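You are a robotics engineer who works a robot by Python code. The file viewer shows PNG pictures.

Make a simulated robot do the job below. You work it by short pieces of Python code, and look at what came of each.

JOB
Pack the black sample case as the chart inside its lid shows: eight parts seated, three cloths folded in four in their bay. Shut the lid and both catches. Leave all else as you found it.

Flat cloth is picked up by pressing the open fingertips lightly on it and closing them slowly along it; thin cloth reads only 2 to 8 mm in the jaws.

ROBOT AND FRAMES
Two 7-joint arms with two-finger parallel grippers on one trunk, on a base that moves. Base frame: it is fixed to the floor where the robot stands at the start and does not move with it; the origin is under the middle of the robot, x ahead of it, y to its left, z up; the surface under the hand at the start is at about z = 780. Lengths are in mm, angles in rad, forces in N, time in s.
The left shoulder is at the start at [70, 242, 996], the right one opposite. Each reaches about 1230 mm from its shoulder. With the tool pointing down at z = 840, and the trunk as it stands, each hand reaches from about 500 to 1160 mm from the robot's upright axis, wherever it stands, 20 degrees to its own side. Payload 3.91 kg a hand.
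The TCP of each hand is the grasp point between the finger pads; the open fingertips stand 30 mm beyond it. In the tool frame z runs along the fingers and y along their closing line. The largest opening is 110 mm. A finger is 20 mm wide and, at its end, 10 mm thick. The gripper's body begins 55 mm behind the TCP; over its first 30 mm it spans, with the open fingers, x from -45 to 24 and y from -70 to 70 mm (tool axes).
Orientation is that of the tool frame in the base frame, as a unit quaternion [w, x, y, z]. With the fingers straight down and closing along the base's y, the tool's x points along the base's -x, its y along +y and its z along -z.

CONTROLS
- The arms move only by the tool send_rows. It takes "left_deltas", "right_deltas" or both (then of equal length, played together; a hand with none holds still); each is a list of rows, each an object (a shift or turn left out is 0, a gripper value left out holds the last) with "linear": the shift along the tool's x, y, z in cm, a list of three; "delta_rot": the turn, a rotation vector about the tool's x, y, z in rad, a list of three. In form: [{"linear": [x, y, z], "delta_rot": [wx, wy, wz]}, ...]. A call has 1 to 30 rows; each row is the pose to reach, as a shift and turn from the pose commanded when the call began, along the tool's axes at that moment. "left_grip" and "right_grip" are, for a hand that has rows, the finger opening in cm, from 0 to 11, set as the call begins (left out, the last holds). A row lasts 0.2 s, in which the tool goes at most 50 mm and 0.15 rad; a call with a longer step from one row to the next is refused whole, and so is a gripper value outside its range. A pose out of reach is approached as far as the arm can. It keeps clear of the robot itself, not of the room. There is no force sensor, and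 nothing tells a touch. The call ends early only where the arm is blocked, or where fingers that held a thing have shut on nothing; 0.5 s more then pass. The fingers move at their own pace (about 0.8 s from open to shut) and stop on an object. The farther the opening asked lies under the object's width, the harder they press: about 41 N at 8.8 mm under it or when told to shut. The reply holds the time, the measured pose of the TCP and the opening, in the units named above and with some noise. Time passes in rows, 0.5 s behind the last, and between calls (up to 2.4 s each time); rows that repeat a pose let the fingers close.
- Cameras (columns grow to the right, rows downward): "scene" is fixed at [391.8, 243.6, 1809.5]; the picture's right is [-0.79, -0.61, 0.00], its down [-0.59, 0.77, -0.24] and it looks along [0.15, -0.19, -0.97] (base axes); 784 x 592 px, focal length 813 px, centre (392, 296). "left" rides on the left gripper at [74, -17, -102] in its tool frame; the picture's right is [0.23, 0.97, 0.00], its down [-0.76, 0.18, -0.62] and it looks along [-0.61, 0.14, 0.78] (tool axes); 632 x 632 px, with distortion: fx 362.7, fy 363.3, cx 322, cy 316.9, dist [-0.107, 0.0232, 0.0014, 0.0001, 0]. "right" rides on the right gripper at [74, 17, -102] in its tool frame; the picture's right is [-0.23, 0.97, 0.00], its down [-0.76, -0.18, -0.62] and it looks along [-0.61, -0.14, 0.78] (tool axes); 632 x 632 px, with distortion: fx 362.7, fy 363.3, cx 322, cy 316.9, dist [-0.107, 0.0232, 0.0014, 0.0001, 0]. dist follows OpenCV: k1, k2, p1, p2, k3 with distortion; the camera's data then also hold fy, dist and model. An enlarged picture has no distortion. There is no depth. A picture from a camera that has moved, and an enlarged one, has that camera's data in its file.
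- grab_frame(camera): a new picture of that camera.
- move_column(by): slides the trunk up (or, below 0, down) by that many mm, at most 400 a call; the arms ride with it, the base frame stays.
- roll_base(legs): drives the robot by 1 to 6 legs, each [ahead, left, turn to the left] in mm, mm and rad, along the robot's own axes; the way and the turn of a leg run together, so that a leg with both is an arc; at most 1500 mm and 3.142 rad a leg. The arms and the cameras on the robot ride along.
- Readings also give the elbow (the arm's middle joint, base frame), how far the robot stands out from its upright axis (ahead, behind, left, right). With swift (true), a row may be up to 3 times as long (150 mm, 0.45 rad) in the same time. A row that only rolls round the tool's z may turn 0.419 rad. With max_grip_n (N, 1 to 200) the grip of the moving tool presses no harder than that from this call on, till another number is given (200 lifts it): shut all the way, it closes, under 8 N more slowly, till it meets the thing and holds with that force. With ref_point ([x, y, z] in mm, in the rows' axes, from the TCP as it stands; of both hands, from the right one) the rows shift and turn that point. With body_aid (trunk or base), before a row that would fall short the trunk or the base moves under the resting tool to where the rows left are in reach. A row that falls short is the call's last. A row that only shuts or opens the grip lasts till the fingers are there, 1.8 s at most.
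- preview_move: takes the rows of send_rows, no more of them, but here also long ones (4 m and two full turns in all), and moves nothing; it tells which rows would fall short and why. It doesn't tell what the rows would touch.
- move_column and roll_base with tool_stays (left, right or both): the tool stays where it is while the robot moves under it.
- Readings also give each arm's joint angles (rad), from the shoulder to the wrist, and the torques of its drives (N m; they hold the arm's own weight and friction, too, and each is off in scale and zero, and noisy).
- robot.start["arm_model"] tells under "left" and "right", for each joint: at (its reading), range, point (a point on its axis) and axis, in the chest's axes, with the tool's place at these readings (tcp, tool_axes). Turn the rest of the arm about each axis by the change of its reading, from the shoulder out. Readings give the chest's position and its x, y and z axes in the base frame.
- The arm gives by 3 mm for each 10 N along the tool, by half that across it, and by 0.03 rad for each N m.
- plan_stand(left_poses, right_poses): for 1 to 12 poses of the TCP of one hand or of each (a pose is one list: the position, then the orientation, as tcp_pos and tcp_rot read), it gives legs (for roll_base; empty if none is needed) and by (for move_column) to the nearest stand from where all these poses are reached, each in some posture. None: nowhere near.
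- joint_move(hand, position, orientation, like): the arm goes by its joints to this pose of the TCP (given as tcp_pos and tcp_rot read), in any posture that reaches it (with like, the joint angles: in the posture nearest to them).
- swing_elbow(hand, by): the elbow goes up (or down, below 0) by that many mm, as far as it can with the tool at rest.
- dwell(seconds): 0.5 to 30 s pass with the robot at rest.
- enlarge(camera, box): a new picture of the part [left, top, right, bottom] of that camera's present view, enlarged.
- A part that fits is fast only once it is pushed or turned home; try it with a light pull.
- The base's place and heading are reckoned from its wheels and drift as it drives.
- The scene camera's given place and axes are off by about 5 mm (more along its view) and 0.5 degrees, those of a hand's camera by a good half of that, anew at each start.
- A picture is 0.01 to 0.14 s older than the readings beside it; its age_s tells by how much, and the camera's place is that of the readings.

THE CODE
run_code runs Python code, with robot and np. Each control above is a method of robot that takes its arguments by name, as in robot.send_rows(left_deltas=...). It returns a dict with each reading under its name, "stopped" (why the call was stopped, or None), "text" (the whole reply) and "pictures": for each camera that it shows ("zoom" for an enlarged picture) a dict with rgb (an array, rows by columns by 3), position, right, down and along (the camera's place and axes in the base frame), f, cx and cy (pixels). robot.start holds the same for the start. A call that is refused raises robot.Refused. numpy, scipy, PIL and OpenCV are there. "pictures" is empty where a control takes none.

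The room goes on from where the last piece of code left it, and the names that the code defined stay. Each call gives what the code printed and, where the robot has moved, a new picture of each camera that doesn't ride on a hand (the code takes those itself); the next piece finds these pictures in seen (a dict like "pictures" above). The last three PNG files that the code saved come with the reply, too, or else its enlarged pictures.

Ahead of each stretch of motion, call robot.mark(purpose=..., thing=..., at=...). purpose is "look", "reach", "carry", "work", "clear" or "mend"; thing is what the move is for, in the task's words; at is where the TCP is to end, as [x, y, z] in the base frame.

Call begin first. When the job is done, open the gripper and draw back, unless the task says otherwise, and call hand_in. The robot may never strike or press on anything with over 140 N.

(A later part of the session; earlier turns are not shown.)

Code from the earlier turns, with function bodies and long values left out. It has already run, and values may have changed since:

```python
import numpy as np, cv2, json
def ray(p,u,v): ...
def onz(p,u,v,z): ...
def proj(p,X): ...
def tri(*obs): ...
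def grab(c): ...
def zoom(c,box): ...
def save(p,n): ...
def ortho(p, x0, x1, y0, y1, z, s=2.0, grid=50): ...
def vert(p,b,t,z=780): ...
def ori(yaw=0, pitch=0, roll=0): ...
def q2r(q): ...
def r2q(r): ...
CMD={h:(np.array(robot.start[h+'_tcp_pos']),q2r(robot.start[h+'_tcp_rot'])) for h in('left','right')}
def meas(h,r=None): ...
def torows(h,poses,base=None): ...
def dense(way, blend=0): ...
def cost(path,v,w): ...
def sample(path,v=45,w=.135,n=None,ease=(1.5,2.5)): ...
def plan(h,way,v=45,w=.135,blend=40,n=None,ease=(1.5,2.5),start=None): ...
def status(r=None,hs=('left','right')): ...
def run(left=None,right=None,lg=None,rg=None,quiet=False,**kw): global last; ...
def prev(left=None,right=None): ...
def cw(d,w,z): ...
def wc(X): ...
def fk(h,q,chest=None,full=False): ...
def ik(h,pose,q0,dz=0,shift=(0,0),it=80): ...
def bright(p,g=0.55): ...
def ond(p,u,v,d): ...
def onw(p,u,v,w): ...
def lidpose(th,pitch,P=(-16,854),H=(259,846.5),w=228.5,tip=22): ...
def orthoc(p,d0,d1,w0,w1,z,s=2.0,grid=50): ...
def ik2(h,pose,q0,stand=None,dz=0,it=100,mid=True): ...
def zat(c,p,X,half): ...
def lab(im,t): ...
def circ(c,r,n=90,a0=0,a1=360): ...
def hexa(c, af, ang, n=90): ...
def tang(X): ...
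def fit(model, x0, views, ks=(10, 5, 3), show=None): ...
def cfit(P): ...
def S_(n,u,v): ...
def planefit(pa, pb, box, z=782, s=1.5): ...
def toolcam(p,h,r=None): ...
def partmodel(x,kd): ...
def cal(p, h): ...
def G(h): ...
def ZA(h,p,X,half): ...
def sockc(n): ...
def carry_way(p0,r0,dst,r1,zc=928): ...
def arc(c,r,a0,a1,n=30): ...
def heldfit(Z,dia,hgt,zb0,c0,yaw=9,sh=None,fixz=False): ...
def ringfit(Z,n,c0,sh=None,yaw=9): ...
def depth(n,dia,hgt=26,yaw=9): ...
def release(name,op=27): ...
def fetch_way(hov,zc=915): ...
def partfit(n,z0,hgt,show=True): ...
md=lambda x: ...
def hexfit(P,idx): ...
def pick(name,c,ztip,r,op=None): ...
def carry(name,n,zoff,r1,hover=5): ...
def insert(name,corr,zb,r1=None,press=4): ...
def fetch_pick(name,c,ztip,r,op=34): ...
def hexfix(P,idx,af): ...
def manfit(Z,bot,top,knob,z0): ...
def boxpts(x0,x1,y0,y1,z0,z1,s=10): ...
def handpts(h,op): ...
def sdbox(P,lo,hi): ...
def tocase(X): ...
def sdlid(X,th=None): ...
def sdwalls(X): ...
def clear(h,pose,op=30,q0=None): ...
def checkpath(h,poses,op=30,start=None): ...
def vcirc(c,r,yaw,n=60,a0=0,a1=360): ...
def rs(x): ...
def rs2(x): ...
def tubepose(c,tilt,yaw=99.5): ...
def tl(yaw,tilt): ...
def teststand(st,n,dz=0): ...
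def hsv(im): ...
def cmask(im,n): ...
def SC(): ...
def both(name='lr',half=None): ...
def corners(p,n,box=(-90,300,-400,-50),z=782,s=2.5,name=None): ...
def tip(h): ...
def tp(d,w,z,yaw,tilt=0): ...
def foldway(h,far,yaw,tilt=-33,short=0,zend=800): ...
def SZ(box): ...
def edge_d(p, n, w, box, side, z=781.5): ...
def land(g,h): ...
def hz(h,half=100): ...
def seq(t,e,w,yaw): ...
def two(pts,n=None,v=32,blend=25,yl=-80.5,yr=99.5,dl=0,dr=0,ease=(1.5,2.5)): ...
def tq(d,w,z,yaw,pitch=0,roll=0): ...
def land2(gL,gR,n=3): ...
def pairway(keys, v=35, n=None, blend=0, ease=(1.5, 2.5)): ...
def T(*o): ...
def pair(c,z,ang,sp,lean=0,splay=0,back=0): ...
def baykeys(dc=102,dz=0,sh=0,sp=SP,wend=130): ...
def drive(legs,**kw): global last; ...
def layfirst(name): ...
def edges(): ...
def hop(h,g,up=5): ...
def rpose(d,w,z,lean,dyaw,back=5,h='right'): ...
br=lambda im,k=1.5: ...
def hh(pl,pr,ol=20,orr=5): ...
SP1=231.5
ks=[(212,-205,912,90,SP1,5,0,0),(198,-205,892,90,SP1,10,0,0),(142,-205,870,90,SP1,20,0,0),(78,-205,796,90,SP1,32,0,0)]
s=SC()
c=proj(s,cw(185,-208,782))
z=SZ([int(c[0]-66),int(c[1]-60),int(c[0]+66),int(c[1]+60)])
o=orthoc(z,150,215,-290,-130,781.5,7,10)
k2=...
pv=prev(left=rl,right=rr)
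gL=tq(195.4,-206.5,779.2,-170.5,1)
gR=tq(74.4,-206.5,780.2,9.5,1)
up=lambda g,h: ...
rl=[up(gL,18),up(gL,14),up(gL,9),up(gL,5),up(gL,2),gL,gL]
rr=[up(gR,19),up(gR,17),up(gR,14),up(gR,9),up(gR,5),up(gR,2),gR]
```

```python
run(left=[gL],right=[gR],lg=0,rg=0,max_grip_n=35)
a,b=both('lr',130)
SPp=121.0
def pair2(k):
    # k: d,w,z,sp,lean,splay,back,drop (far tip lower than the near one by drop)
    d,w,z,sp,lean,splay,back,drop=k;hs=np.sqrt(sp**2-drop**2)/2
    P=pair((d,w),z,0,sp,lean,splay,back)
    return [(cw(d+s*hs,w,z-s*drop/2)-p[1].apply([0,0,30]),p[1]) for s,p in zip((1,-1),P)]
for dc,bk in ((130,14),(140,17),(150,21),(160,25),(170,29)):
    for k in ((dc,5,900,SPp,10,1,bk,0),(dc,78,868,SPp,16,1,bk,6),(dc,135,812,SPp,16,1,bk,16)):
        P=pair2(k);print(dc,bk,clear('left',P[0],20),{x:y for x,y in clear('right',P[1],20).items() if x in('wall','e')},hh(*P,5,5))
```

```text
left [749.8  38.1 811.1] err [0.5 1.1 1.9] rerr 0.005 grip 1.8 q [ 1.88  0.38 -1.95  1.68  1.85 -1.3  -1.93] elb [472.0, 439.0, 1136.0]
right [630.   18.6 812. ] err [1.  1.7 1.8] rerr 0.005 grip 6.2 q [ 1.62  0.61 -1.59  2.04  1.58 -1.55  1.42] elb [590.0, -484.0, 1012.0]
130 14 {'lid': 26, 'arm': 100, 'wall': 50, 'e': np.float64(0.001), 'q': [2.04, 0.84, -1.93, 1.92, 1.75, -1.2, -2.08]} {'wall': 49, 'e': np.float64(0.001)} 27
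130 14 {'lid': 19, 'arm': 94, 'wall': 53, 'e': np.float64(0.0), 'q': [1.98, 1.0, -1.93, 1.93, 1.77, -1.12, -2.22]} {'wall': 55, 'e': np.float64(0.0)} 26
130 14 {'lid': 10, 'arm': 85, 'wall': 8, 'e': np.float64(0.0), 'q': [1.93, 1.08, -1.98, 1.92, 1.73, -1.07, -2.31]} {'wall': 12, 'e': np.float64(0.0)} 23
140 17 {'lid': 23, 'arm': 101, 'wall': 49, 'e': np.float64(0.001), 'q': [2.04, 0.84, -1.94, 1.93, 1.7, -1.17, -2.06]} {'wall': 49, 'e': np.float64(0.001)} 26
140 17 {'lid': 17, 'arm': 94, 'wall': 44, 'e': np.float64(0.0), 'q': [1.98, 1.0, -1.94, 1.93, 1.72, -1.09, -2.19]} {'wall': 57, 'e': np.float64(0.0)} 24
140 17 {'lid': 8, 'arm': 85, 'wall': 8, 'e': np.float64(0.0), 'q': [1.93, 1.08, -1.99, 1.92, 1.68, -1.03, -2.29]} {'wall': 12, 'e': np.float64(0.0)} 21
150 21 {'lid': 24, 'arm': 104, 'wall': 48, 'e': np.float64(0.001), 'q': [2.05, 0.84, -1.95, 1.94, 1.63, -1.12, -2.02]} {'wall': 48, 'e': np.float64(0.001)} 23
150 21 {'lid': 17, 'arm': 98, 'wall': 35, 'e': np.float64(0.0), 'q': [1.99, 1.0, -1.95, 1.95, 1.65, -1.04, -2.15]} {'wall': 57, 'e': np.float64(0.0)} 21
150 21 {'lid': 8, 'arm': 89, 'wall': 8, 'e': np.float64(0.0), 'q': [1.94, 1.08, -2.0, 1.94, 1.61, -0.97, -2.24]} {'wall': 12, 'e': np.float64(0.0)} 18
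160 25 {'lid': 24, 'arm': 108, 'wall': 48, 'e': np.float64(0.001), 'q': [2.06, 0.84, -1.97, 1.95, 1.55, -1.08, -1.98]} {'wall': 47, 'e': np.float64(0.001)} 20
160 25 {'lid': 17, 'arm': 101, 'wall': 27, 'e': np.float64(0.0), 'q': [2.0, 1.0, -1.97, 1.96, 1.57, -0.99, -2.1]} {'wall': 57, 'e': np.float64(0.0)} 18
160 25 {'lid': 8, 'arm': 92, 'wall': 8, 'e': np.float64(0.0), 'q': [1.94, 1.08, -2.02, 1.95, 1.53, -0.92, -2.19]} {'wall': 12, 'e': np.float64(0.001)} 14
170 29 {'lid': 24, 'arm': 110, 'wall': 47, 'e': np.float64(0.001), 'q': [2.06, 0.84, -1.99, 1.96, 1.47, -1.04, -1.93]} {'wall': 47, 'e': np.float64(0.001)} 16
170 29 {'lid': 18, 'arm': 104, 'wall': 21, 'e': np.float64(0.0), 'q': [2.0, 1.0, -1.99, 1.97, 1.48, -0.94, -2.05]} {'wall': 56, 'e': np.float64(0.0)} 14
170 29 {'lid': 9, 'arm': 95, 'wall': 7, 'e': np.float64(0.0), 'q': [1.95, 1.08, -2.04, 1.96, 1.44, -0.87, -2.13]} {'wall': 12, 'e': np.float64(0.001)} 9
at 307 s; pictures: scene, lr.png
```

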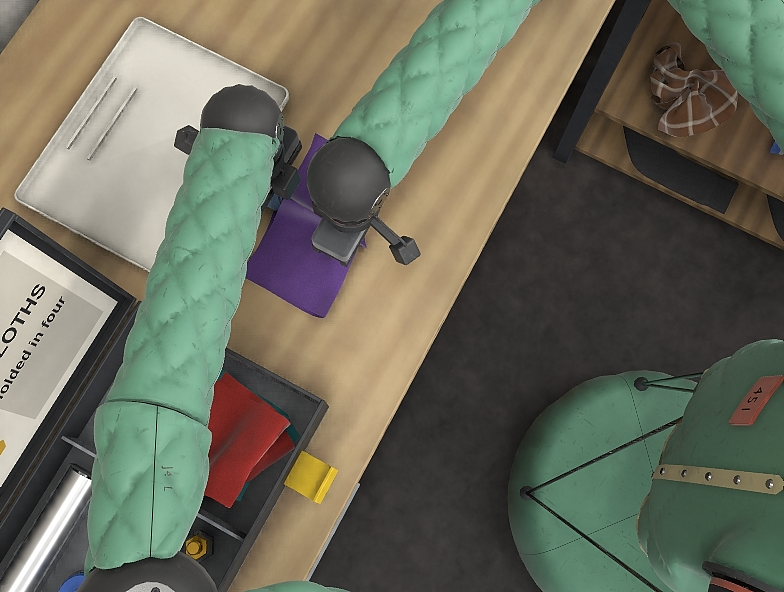

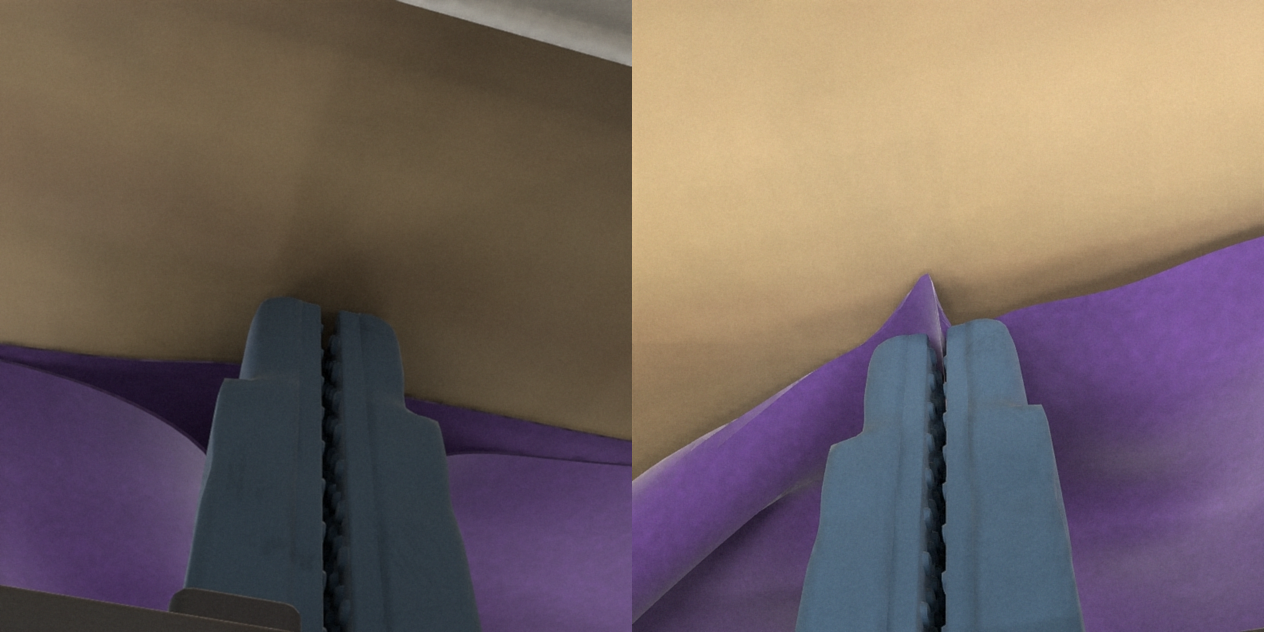

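```python
def pairway2(keys,v=35,blend=25,ease=(1.5,2.5)):
    global pair
    old=pair
    try:
        pair=lambda dw,*r:_p2((dw[0],dw[1])+tuple(r))
        return pairway(keys,v=v,blend=blend,ease=ease)
    finally: pair=old
_pair0=pair
def _p2(k):
    d,w,z,sp,lean,splay,back,drop=k;hs=np.sqrt(sp**2-drop**2)/2
    P=_pair0((d,w),z,0,sp,lean,splay,back)
    return [(cw(d+s*hs,w,z-s*drop/2)-p[1].apply([0,0,30]),p[1]) for s,p in zip((1,-1),P)]
k0=(134.9,-206.5,779.7,SPp,0,1,0,1);kA=(146,-85,914,SPp,0,1,12,0)
print([(_p2(k0)[i][0]-g[0]).round(1) for i,g in enumerate((gL,gR))])
rl,rr=pairway2([k0,(134.9,-206.5,914,SPp,0,1,2,0),kA],v=28,blend=30,ease=(2.5,2.5));print(len(rl))
checkpath('left',rl,5)
pv=prev(left=rl,right=rr)
if 'every row' in pv['text']:
    robot.mark(purpose='carry',thing='purple cloth',at=rl[-1][0].tolist())
    run(left=rl,right=rr)
    a,b=both('lr',200)
```

```text
[array([-0., -0.,  0.]), array([0., 0., 0.])]
12
rows 12 min lid/arm/wall [ 43. 103.  97.] at [11 11 11] ik 0.001 q end [ 2.05  0.61 -1.92  1.81  1.76 -1.33 -1.99]
every row is in reach
left [734.  160.2 942.8] err [-0.1  2.5 -0.6] rerr 0.008 grip 1.8 q [ 2.07  0.6  -1.92  1.83  1.77 -1.34 -1.98] elb [375.0, 537.0, 1199.0]
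right [614.7 140.2 944.2] err [1.  2.7 1. ] rerr 0.006 grip 1.8 q [ 1.79  0.38 -1.52  1.95  1.57 -1.62  1.57] elb [610.0, -367.0, 1105.0]
at 311 s; pictures: scene, lr.png
```

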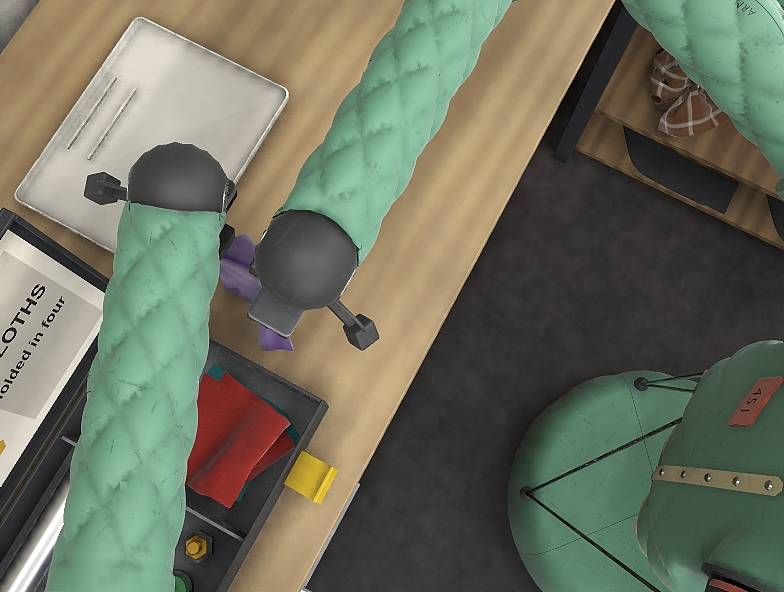

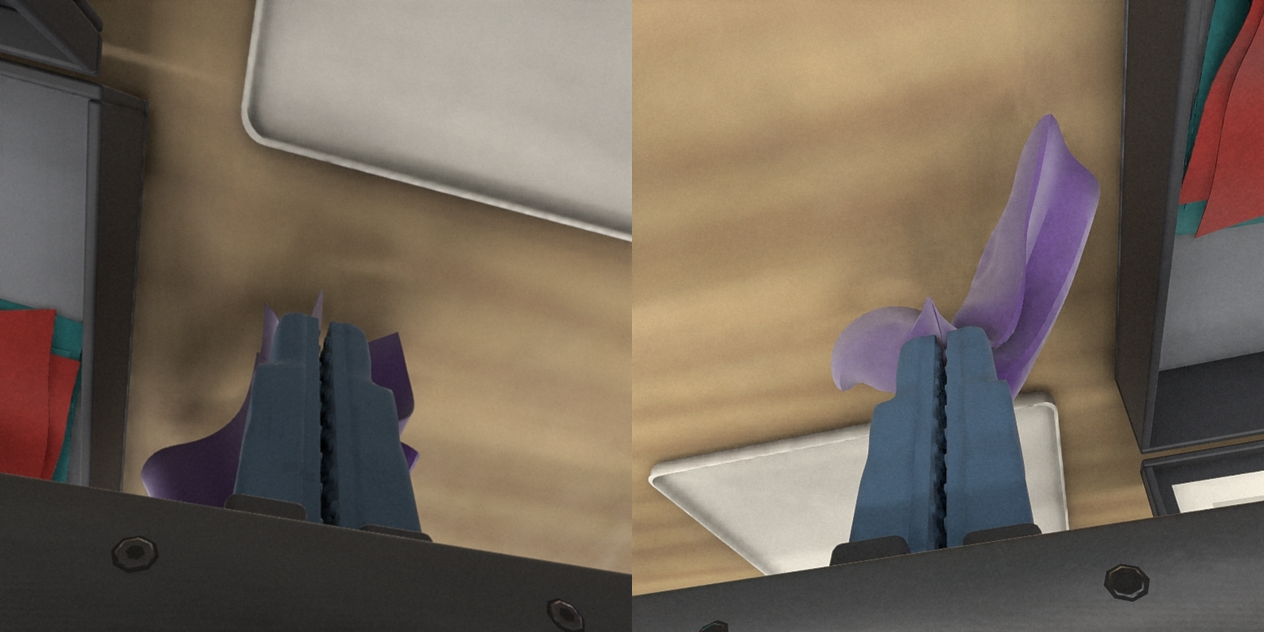

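```python
KE=(146,136,812,SPp,16,1,21,16)
rl,rr=pairway2([kA,(146,5,902,SPp,10,1,19,0),(146,76,868,SPp,16,1,21,6),(146,117,836,SPp,17,1,21,12),KE],v=19,blend=25);print(len(rl))
o=checkpath('left',rl,5);o2=checkpath('right',rr,5);print(min(hh(p,q,5,5) for p,q in zip(rl,rr)))
pv=prev(left=rl,right=rr)
if 'every row' in pv['text'] and o[:,:3].min()>=9 and o2[:,:3].min()>=9:
    robot.mark(purpose='carry',thing='purple cloth',at=rl[-1][0].tolist())
    run(left=rl,right=rr)
    a,b=both('lr',240)
```

```text
16
rows 16 min lid/arm/wall [12. 92. 14.] at [14  2 15] ik 0.001 q end [ 1.92  1.09 -1.98  1.95  1.59 -0.98 -2.23]
rows 16 min lid/arm/wall [166. 217.  19.] at [11  1 15] ik 0.001 q end [ 1.78 -0.15 -1.72  1.55  1.42 -1.71  1.61]
18
every row is in reach
left [691.1 385.4 830.2] err [-0.2  2.9 -0.9] rerr 0.007 grip 1.8 q [ 1.94  1.09 -1.98  1.96  1.59 -1.   -2.22] elb [201.0, 696.0, 1076.0]
right [572.6 365.5 846.8] err [0.5 3.1 0.1] rerr 0.008 grip 1.8 q [ 1.79 -0.14 -1.71  1.58  1.41 -1.71  1.63] elb [582.0, -90.0, 1099.0]
at 314 s; pictures: scene, lr.png
```

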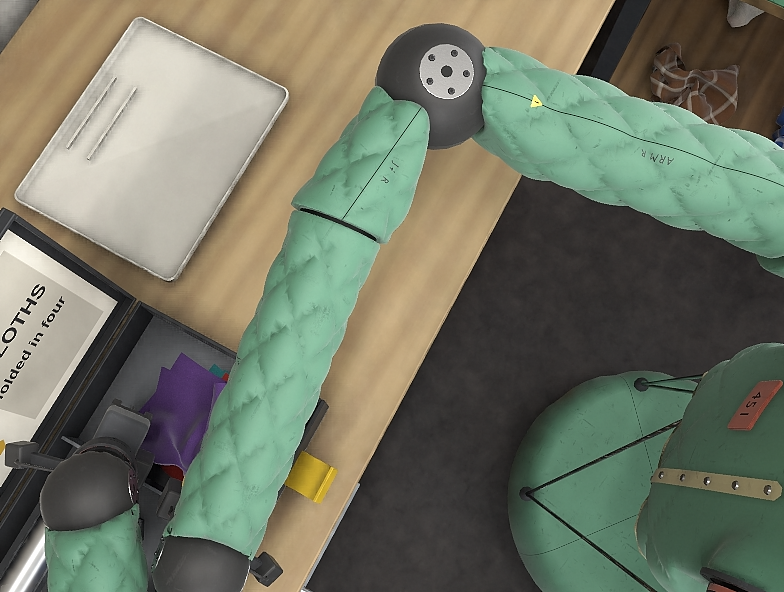

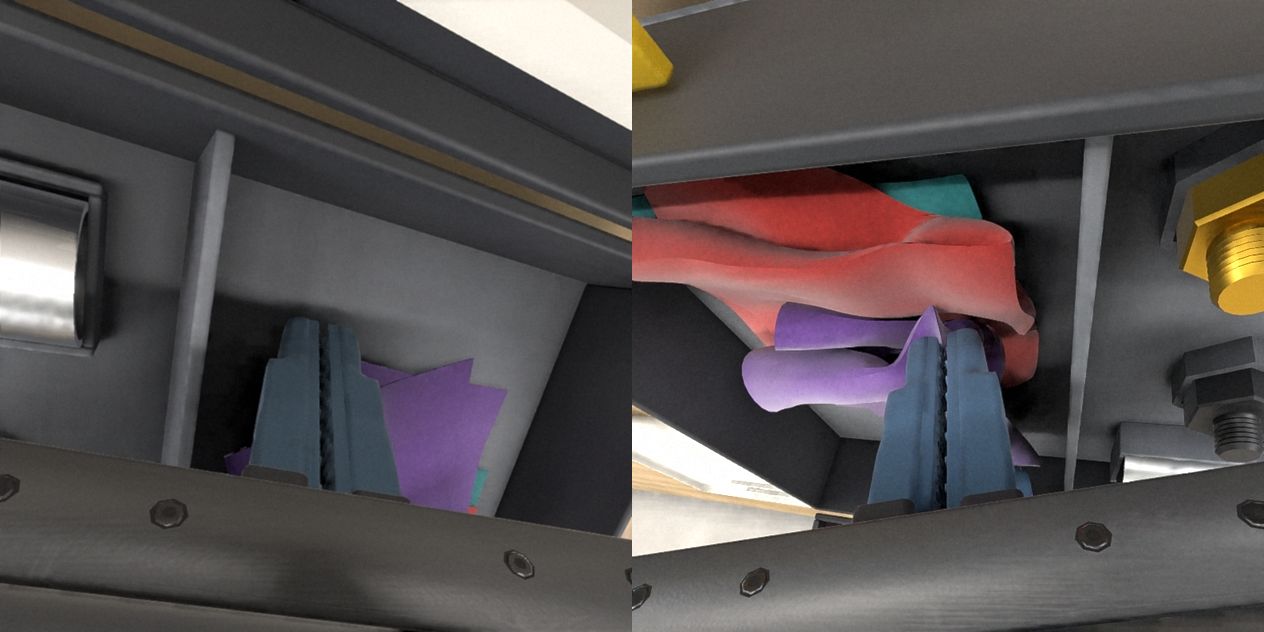

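```python
zb=cal(zoom('right',[130,230,410,440]),'right');za=cal(zoom('left',[230,220,510,430]),'left')
save(np.hstack([br(za['rgb'],1.3),br(zb['rgb'],1.2)]),'lr')
z=SZ([120,330,270,500]);save(br(orthoc(z,60,250,0,190,797,4,25)),'o')
print(tip('left'),tip('right'))
```

```text
[206. 136. 804.] [ 86. 136. 820.]
at 314 s; pictures: lr.png, o.png
```

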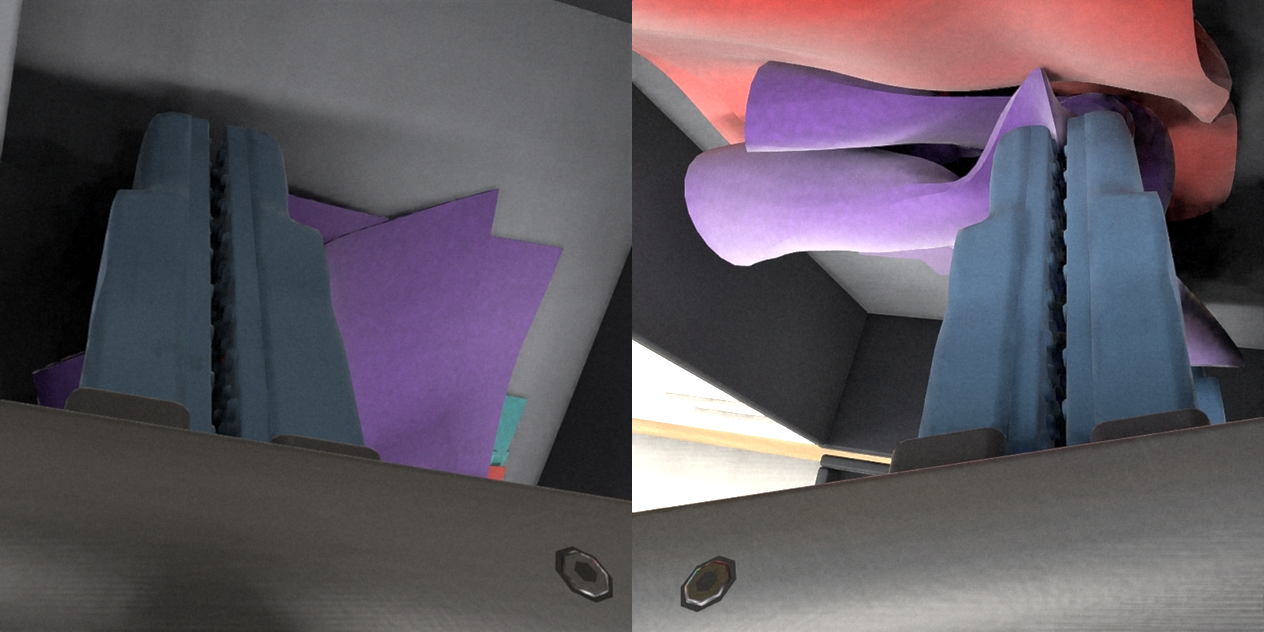

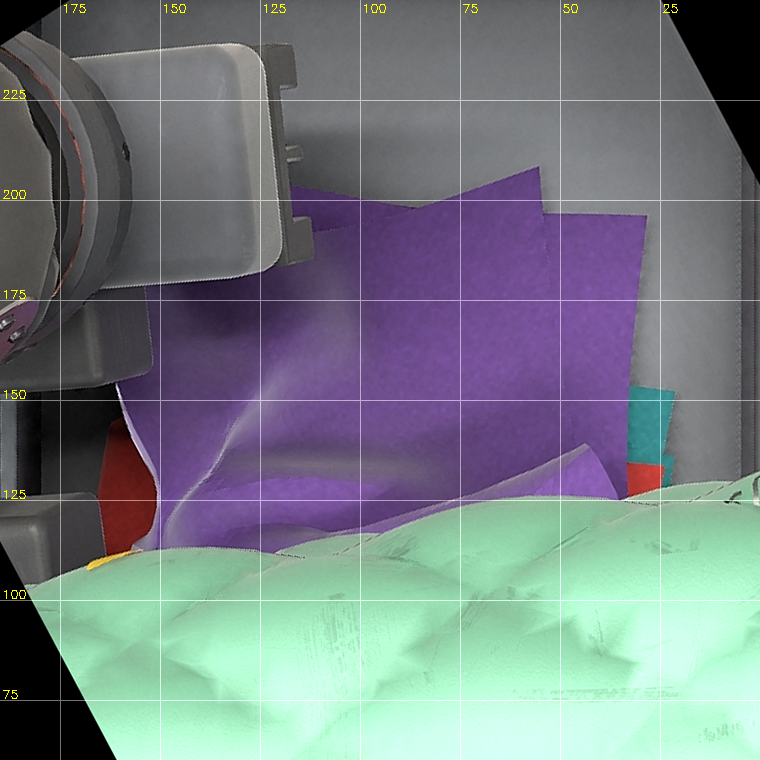

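```python
X,e=tri((zb,110,264),(z,*proj(z,cw(138.5,44,797))));print('rod end',wc(X),e)
gR3=rpose(86,137,821,14,0,29)
wayL=[rpose(205,141,812,10,0,21,h='left'),rpose(203,141,845,7,0,19,h='left'),rpose(185,70,848,-3,0,11,h='left'),rpose(160,54,830,-6,0,2,h='left'),rpose(125,52,826,-6,0,-13,h='left'),rpose(98,50,823,-6,0,-25,h='left'),rpose(88,50,817,-6,0,-30,h='left')]
rl=plan('left',wayL,v=26,blend=15);o=checkpath('left',rl,20);print(o.T[:3])
rr=[CMD['right']]*3+plan('right',[gR3],n=4);rr+=[rr[-1]]*(len(rl)-len(rr));checkpath('right',rr,5)
hd=[hh(p,q) for p,q in zip(rl,rr)];print(hd);pv=prev(left=rl,right=rr)
```

```text
rod end [128.9  43.1 827.6] [2.2, 2.2]
rows 12 min lid/arm/wall [13. 24.  8.] at [ 0 11  0] ik 0.001 q end [ 1.93  0.74 -2.03  1.79  2.18 -1.71 -2.16]
[[13. 16. 18. 18. 17. 17. 18. 19. 16. 14. 14. 13.]
 [94. 96. 95. 92. 88. 81. 70. 58. 46. 34. 26. 24.]
 [ 8. 11. 33. 47. 49. 28. 17. 15. 14. 13. 12. 12.]]
rows 12 min lid/arm/wall [167. 221.  19.] at [0 0 0] ik 0.001 q end [ 1.8  -0.13 -1.74  1.63  1.3  -1.67  1.68]
[18, 26, 31, 32, 37, 35, 29, 23, 17, 13, 12, 13]
every row is in reach
at 314 s; pictures: scene
```

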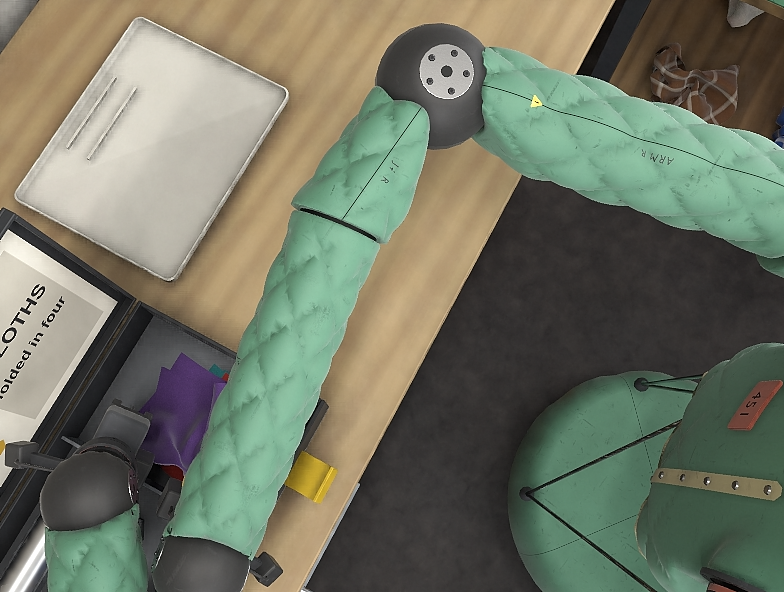

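```python
wayL=[rpose(205,140,812,10,0,21,h='left'),rpose(203,140,843,7,0,19,h='left'),rpose(186,72,843,-3,0,12,h='left'),rpose(164,57,816,-6,0,5,h='left')]
rl=plan('left',wayL,v=28,blend=15);o=checkpath('left',rl,20);print(o.T[:3])
rr=[CMD['right']]*3+plan('right',[gR3],n=len(rl)-3)
pv=prev(left=rl,right=rr)
if 'every row' in pv['text'] and o[:,:3].min()>=7:
    robot.mark(purpose='work',thing='purple cloth',at=rl[-1][0].tolist())
    run(left=[CMD['left']],lg=20,quiet=True)
    run(left=rl,right=rr)
    a,b=both('lr',240)
    z=SZ([120,330,270,500]);save(br(orthoc(z,60,250,0,190,797,4,25)),'o')
```

```text
rows 8 min lid/arm/wall [13. 80.  8.] at [0 7 0] ik 0.001 q end [ 2.01  0.79 -2.04  1.92  1.69 -1.39 -2.09]
[[13. 16. 18. 18. 18. 18. 18. 18.]
 [94. 96. 95. 93. 90. 85. 81. 80.]
 [ 8. 12. 32. 47. 48. 29. 21. 19.]]
every row is in reach
left [672.8 289.8 846. ] err [-0.   1.6  0.2] rerr 0.004 grip 19.8 q [ 2.12  0.76 -2.18  1.94  1.75 -1.3  -2.09] elb [313.0, 599.0, 1189.0]
right [568.9 364.8 846.2] err [ 0.5  3.4 -0. ] rerr 0.002 grip 1.8 q [ 1.81 -0.13 -1.74  1.65  1.3  -1.67  1.69] elb [581.0, -94.0, 1109.0]
at 318 s; pictures: scene, lr.png, o.png
```

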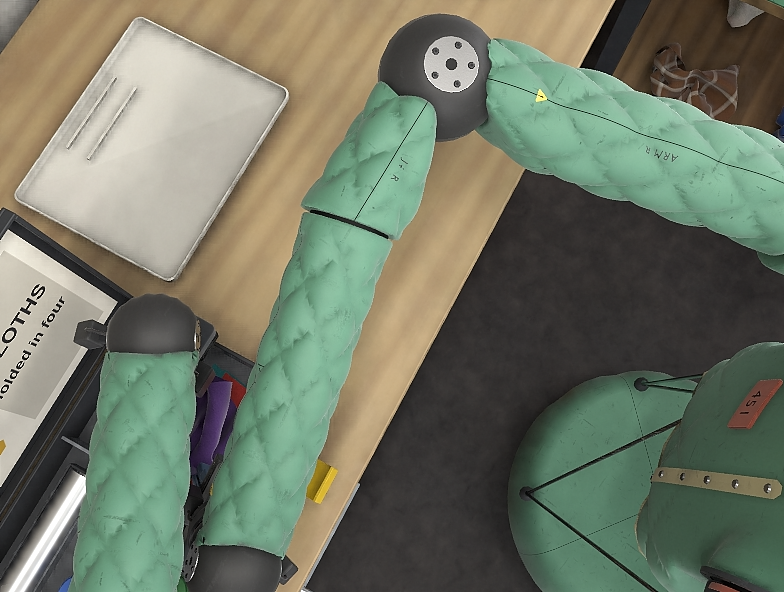

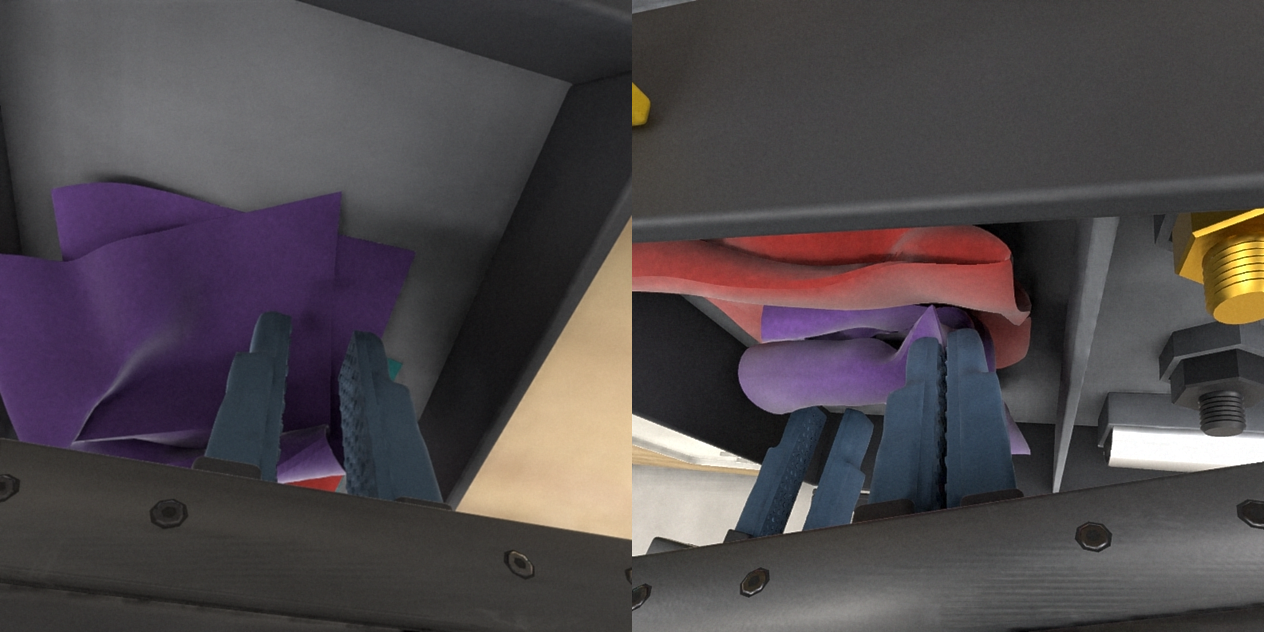

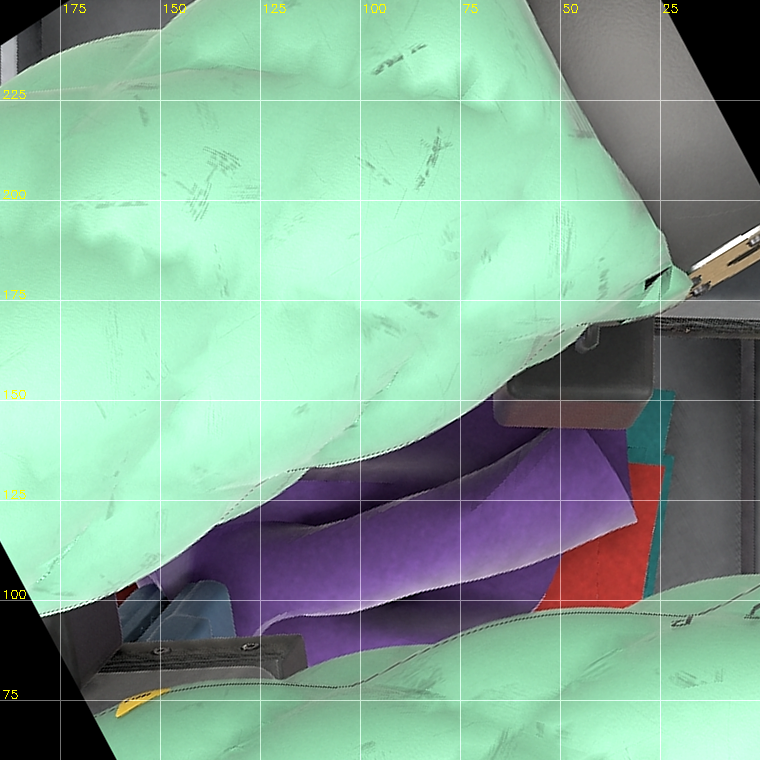

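```python
way=[rpose(130,56,813,-6,0,-10,h='left'),rpose(104,54,821,-6,0,-22,h='left'),rpose(86,53,821,-6,0,-31,h='left')]
rl=plan('left',way,v=20,blend=12);o=checkpath('left',rl,20);hd=[hh(p,gR3) for p in rl];print(o.T[:3],hd)
pv=prev(left=rl)
if 'every row' in pv['text'] and min(hd)>=8 and o[:,:3].min()>=8:
    robot.mark(purpose='work',thing='purple cloth',at=rl[-1][0].tolist())
    run(left=rl)
    a,b=both('lr',280)
```

```text
rows 7 min lid/arm/wall [14. 23. 15.] at [4 6 5] ik 0.0 q end [ 2.03  0.7  -2.17  1.79  2.25 -1.65 -2.22]
[[18. 19. 18. 15. 14. 14. 14.]
 [77. 66. 54. 43. 32. 25. 23.]
 [18. 18. 17. 16. 16. 15. 15.]] [28, 26, 21, 16, 13, 11, 11]
every row is in reach
left [613.9 275.9 846.7] err [-0.3  1.1  0.4] rerr 0.005 grip 19.8 q [ 2.05  0.7  -2.17  1.81  2.26 -1.65 -2.22] elb [346.0, 582.0, 1170.0]
Traceback (most recent call last):
  File "code146", line 7, in <module>
    a,b=both('lr',280)
        ~~~~^^^^^^^^^^
  File "code61", line 12, in both
    za=cal(zoom('left',[322-half,245-half,322+half,245+half]),'left');zb=cal(zoom('right',[322-half,245-half,322+half,245+half]),'right');save(np.hstack([za['rgb'],zb['rgb']]),name)
           ~~~~^^^^^^^^^^^^^^^^^^^^^^^^^^^^^^^^^^^^^^^^^^^^^^
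  File "code2", line 27, in zoom
    def zoom(c,box): return robot.enlarge(camera=c,box=box)['pictures']['zoom']
                            ~~~~~~~~~~~~~^^^^^^^^^^^^^^^^^^
Refused: -35 is not a number from 0 to 632
at 320 s; pictures: scene
```

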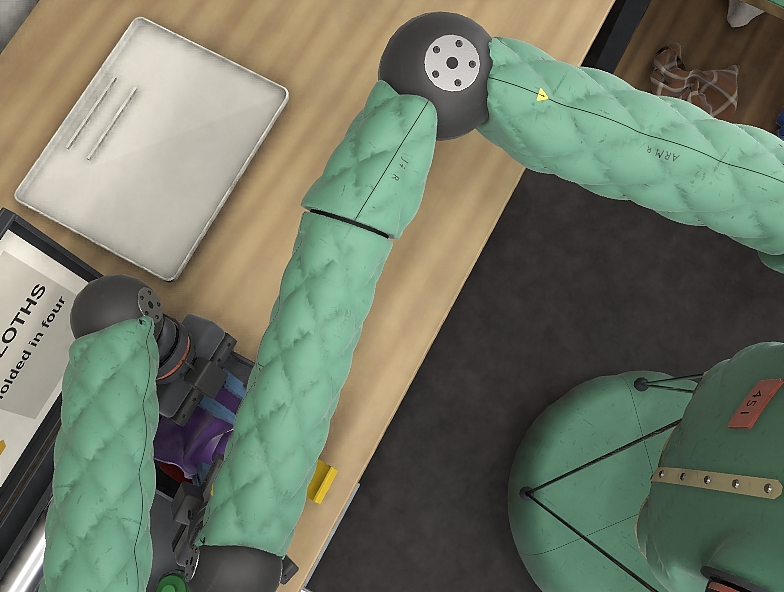

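```python
a,b=both('lr');z=SZ([120,330,290,500]);save(br(orthoc(z,40,230,0,190,800,4,25)),'o')
```

```text
at 320 s; pictures: lr.png, o.png
```

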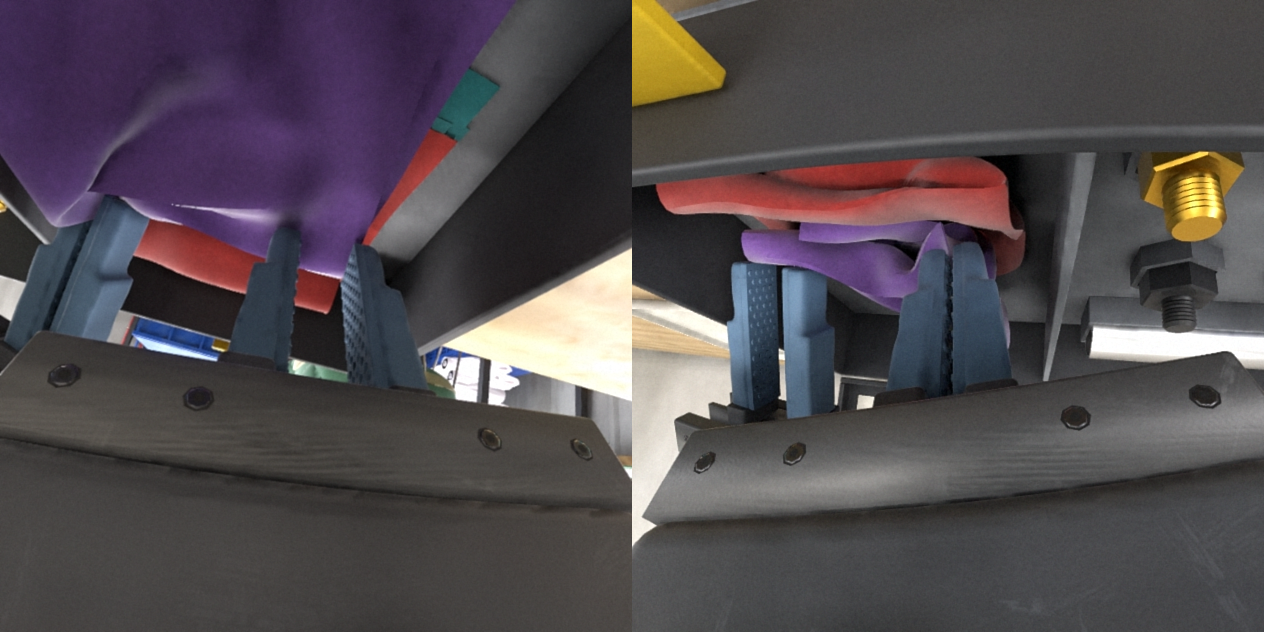

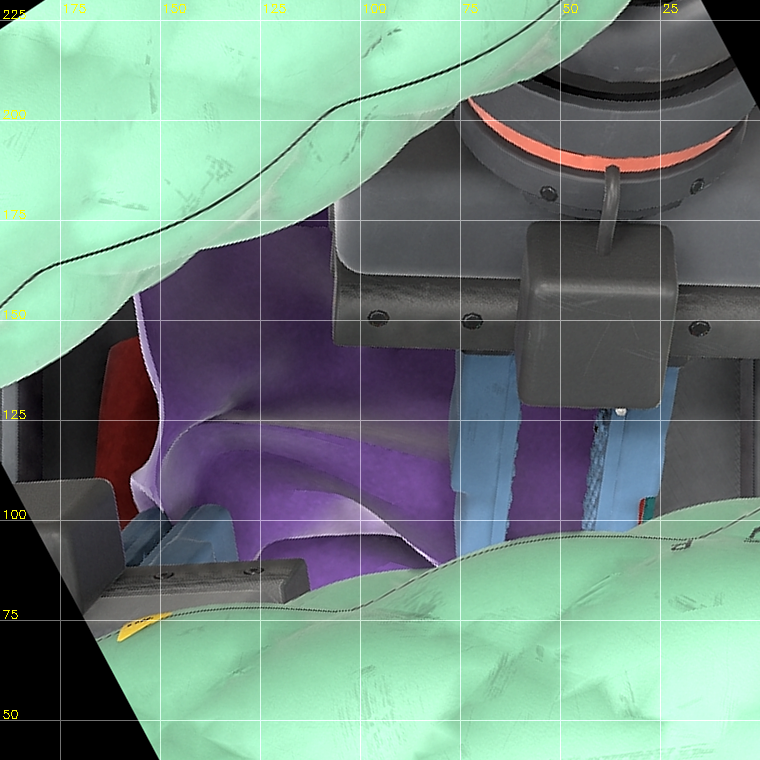

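```python
wayR=[rpose(84,142,830,9,0,27),rpose(75,143,865,6,0,22),rpose(30,100,912,2,0,12)]
rr=plan('right',wayR,v=30,blend=15);o=checkpath('right',rr,20);print(o.T[2],clear('right',CMD['right'],20)['wall'])
wayL=[rpose(93,53,838,-6,0,-28,h='left'),rpose(135,58,875,-4,0,-8,h='left'),rpose(175,65,900,0,0,8,h='left')]
rl=[CMD['left']]*3+plan('left',wayL,v=35,blend=20);o2=checkpath('left',rl,20)
rr=rr+[rr[-1]]*(len(rl)-len(rr));hd=[hh(p,q,20,20) for p,q in zip(rl,rr)];print(hd)
pv=prev(left=rl,right=rr)
if 'every row' in pv['text'] and min(hd)>=7 and o[:,:3].min()>=7 and o2[:,:3].min()>=8:
    robot.mark(purpose='clear',thing='purple cloth',at=rr[-1][0].tolist())
    run(right=[CMD['right']],rg=20,quiet=True)
    run(left=rl,right=rr)
    a,b=both('lr',240)
    za=hz('left',190);zb=hz('right',190)
    save(np.hstack([br(orthoc(za,30,240,0,190,797,3,25)),br(orthoc(zb,30,240,0,190,797,3,25))]),'o')
```

```text
rows 7 min lid/arm/wall [168. 236.  11.] at [0 1 0] ik 0.001 q end [ 1.79  0.02 -1.52  1.75  1.57 -1.66  1.71]
[11. 20. 33. 52. 55. 61. 63.] 12
rows 11 min lid/arm/wall [14. 23. 15.] at [0 0 0] ik 0.0 q end [ 2.19  0.82 -2.12  1.9   1.84 -1.31 -2.18]
[12, 20, 29, 39, 50, 54, 55, 56, 59, 61, 61]
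every row is in reach
left [680.4 302.1 929.8] err [0.1 1.4 0. ] rerr 0.008 grip 19.8 q [ 2.19  0.82 -2.1   1.92  1.83 -1.32 -2.17] elb [276.0, 618.0, 1203.0]
right [528.5 313.3 941.1] err [ 0.2  1.5 -0.1] rerr 0.003 grip 19.8 q [ 1.79  0.03 -1.51  1.76  1.57 -1.66  1.72] elb [605.0, -177.0, 1112.0]
at 324 s; pictures: scene, lr.png, o.png
```

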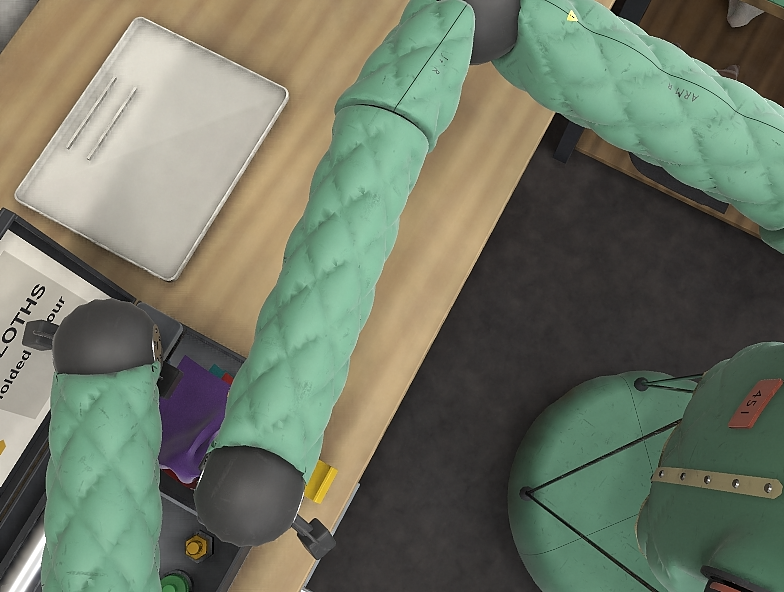

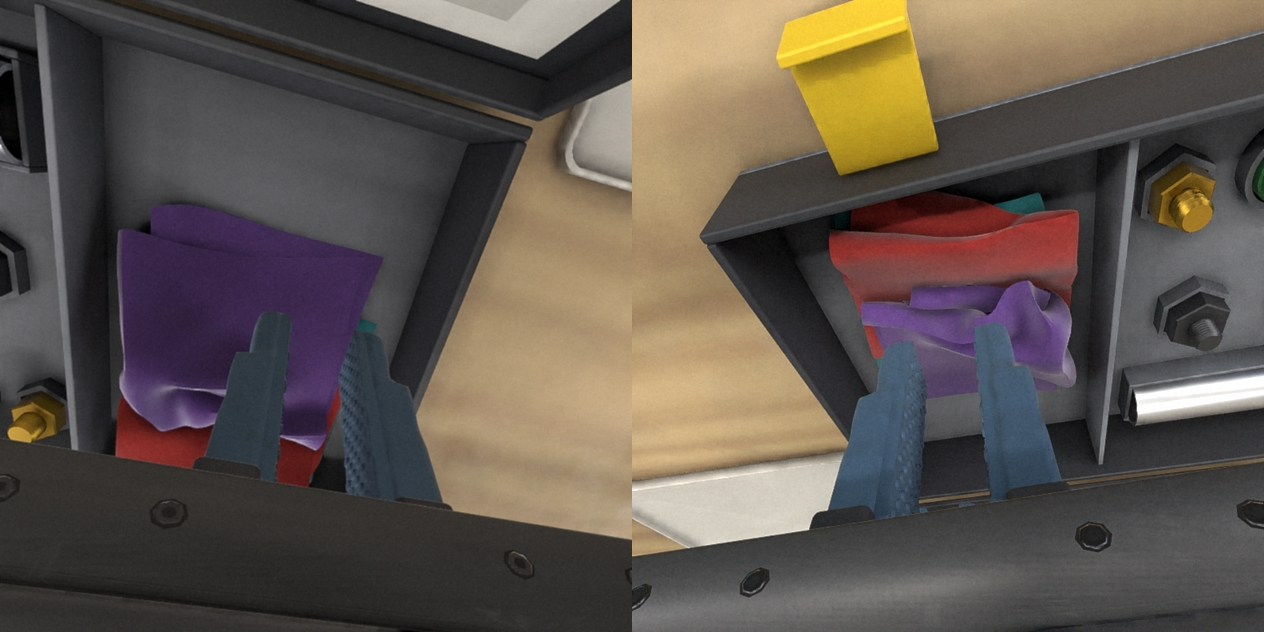

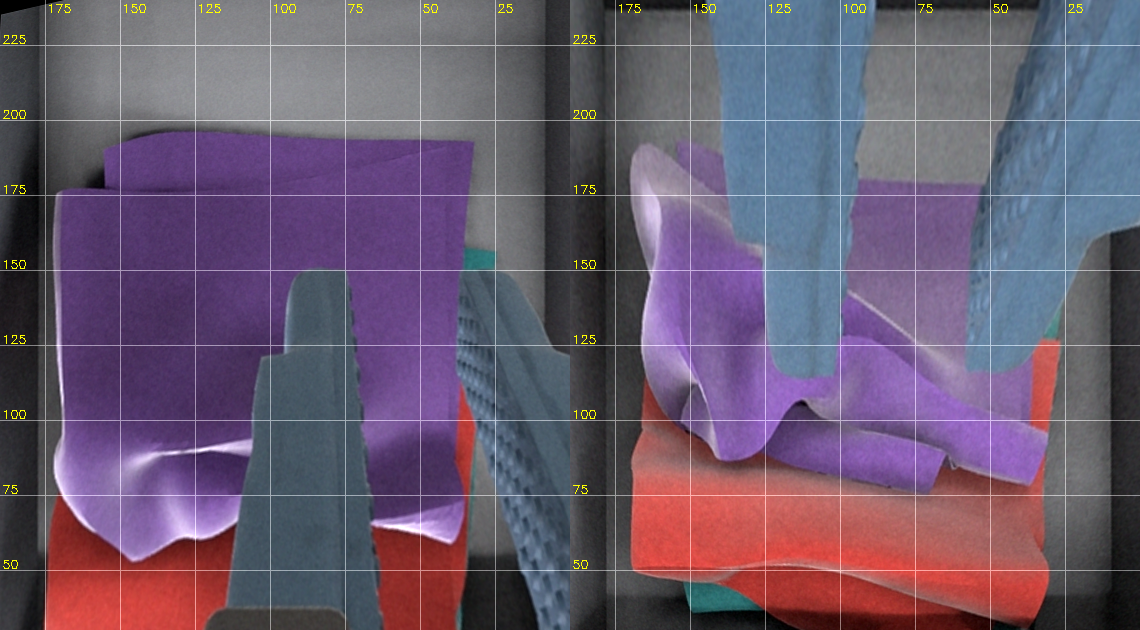

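```python
sL0=rpose(160,134,791.0,0,0,7,h='left');sL1=rpose(178,134,789.5,0,0,12,h='left')
rl=plan('left',[rpose(165,128,850,0,0,7,h='left'),up(sL0,12)],v=32,blend=20,ease=(1.5,1.5))+[up(sL0,6),up(sL0,2),sL0]
rl2=plan('left',[sL1],n=4,ease=(1.5,1.5),start=sL0)
rl3=plan('left',[rpose(174,134,840,0,0,12,h='left'),rpose(165,130,900,0,0,5,h='left')],v=34,blend=20,start=sL1)
L=rl+rl2+rl3;o=checkpath('left',L,20);print(o.T[:3])
wR=tq(-100,85,838,9.5,45)
rr=plan('right',[tq(-75,88,895,9.5,28),wR],v=36,blend=30);checkpath('right',rr,5);print(len(L),len(rr))
rr+=[rr[-1]]*(len(L)-len(rr));print([hh(p,q) for p,q in zip(L,rr)])
pv=prev(left=L,right=rr)
```

```text
rows 19 min lid/arm/wall [17. 88. 20.] at [12  7  5] ik 0.001 q end [ 2.19  0.92 -2.11  1.89  1.85 -1.38 -2.28]
[[28. 28. 28. 27. 26. 25. 24. 24. 23. 23. 20. 18. 17. 19. 25. 29. 30. 31.
  31.]
 [94. 93. 93. 92. 90. 90. 89. 88. 88. 88. 88. 88. 88. 90. 96. 98. 95. 93.
  93.]
 [65. 72. 52. 32. 21. 20. 20. 20. 20. 20. 20. 20. 20. 20. 21. 31. 49. 64.
  69.]]
rows 8 min lid/arm/wall [238. 261.  57.] at [0 0 1] ik 0.001 q end [ 1.9  -0.12 -1.73  2.16  1.13 -1.73  2.27]
19 8
[71, 98, 128, 159, 181, 192, 199, 201, 201, 202, 206, 209, 210, 211, 215, 223, 235, 245, 248]
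every row is in reach
at 324 s; pictures: scene
```

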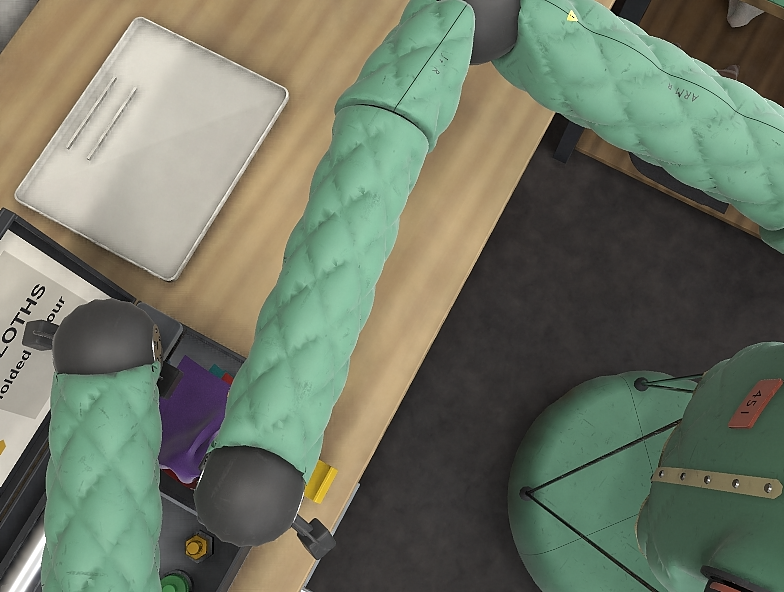

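```python
robot.mark(purpose='work',thing='purple cloth',at=sL1[0].tolist())
run(left=L,right=rr,rg=14,max_grip_n=200)
a,b=both('lr')
s=SC();c=proj(s,cw(115,90,800));z=SZ([int(c[0]-115),int(c[1]-95),int(c[0]+115),int(c[1]+95)])
za=hz('left',190)
save(np.hstack([br(orthoc(za,0,230,0,190,797,3,25)),br(orthoc(z,0,230,0,190,797,3,25))]),'o')
```

```text
left [661.1 364.7 929.5] err [-0.1  1.2 -0.4] rerr 0.003 grip 19.8 q [ 2.16  0.93 -2.06  1.91  1.83 -1.41 -2.26] elb [239.0, 654.0, 1170.0]
right [388.8 273.5 859. ] err [ 0.4  1.3 -0.2] rerr 0.004 grip 13.8 q [ 1.9  -0.12 -1.72  2.17  1.13 -1.75  2.28] elb [570.0, -102.0, 1158.0]
at 328 s; pictures: scene, lr.png, o.png
```

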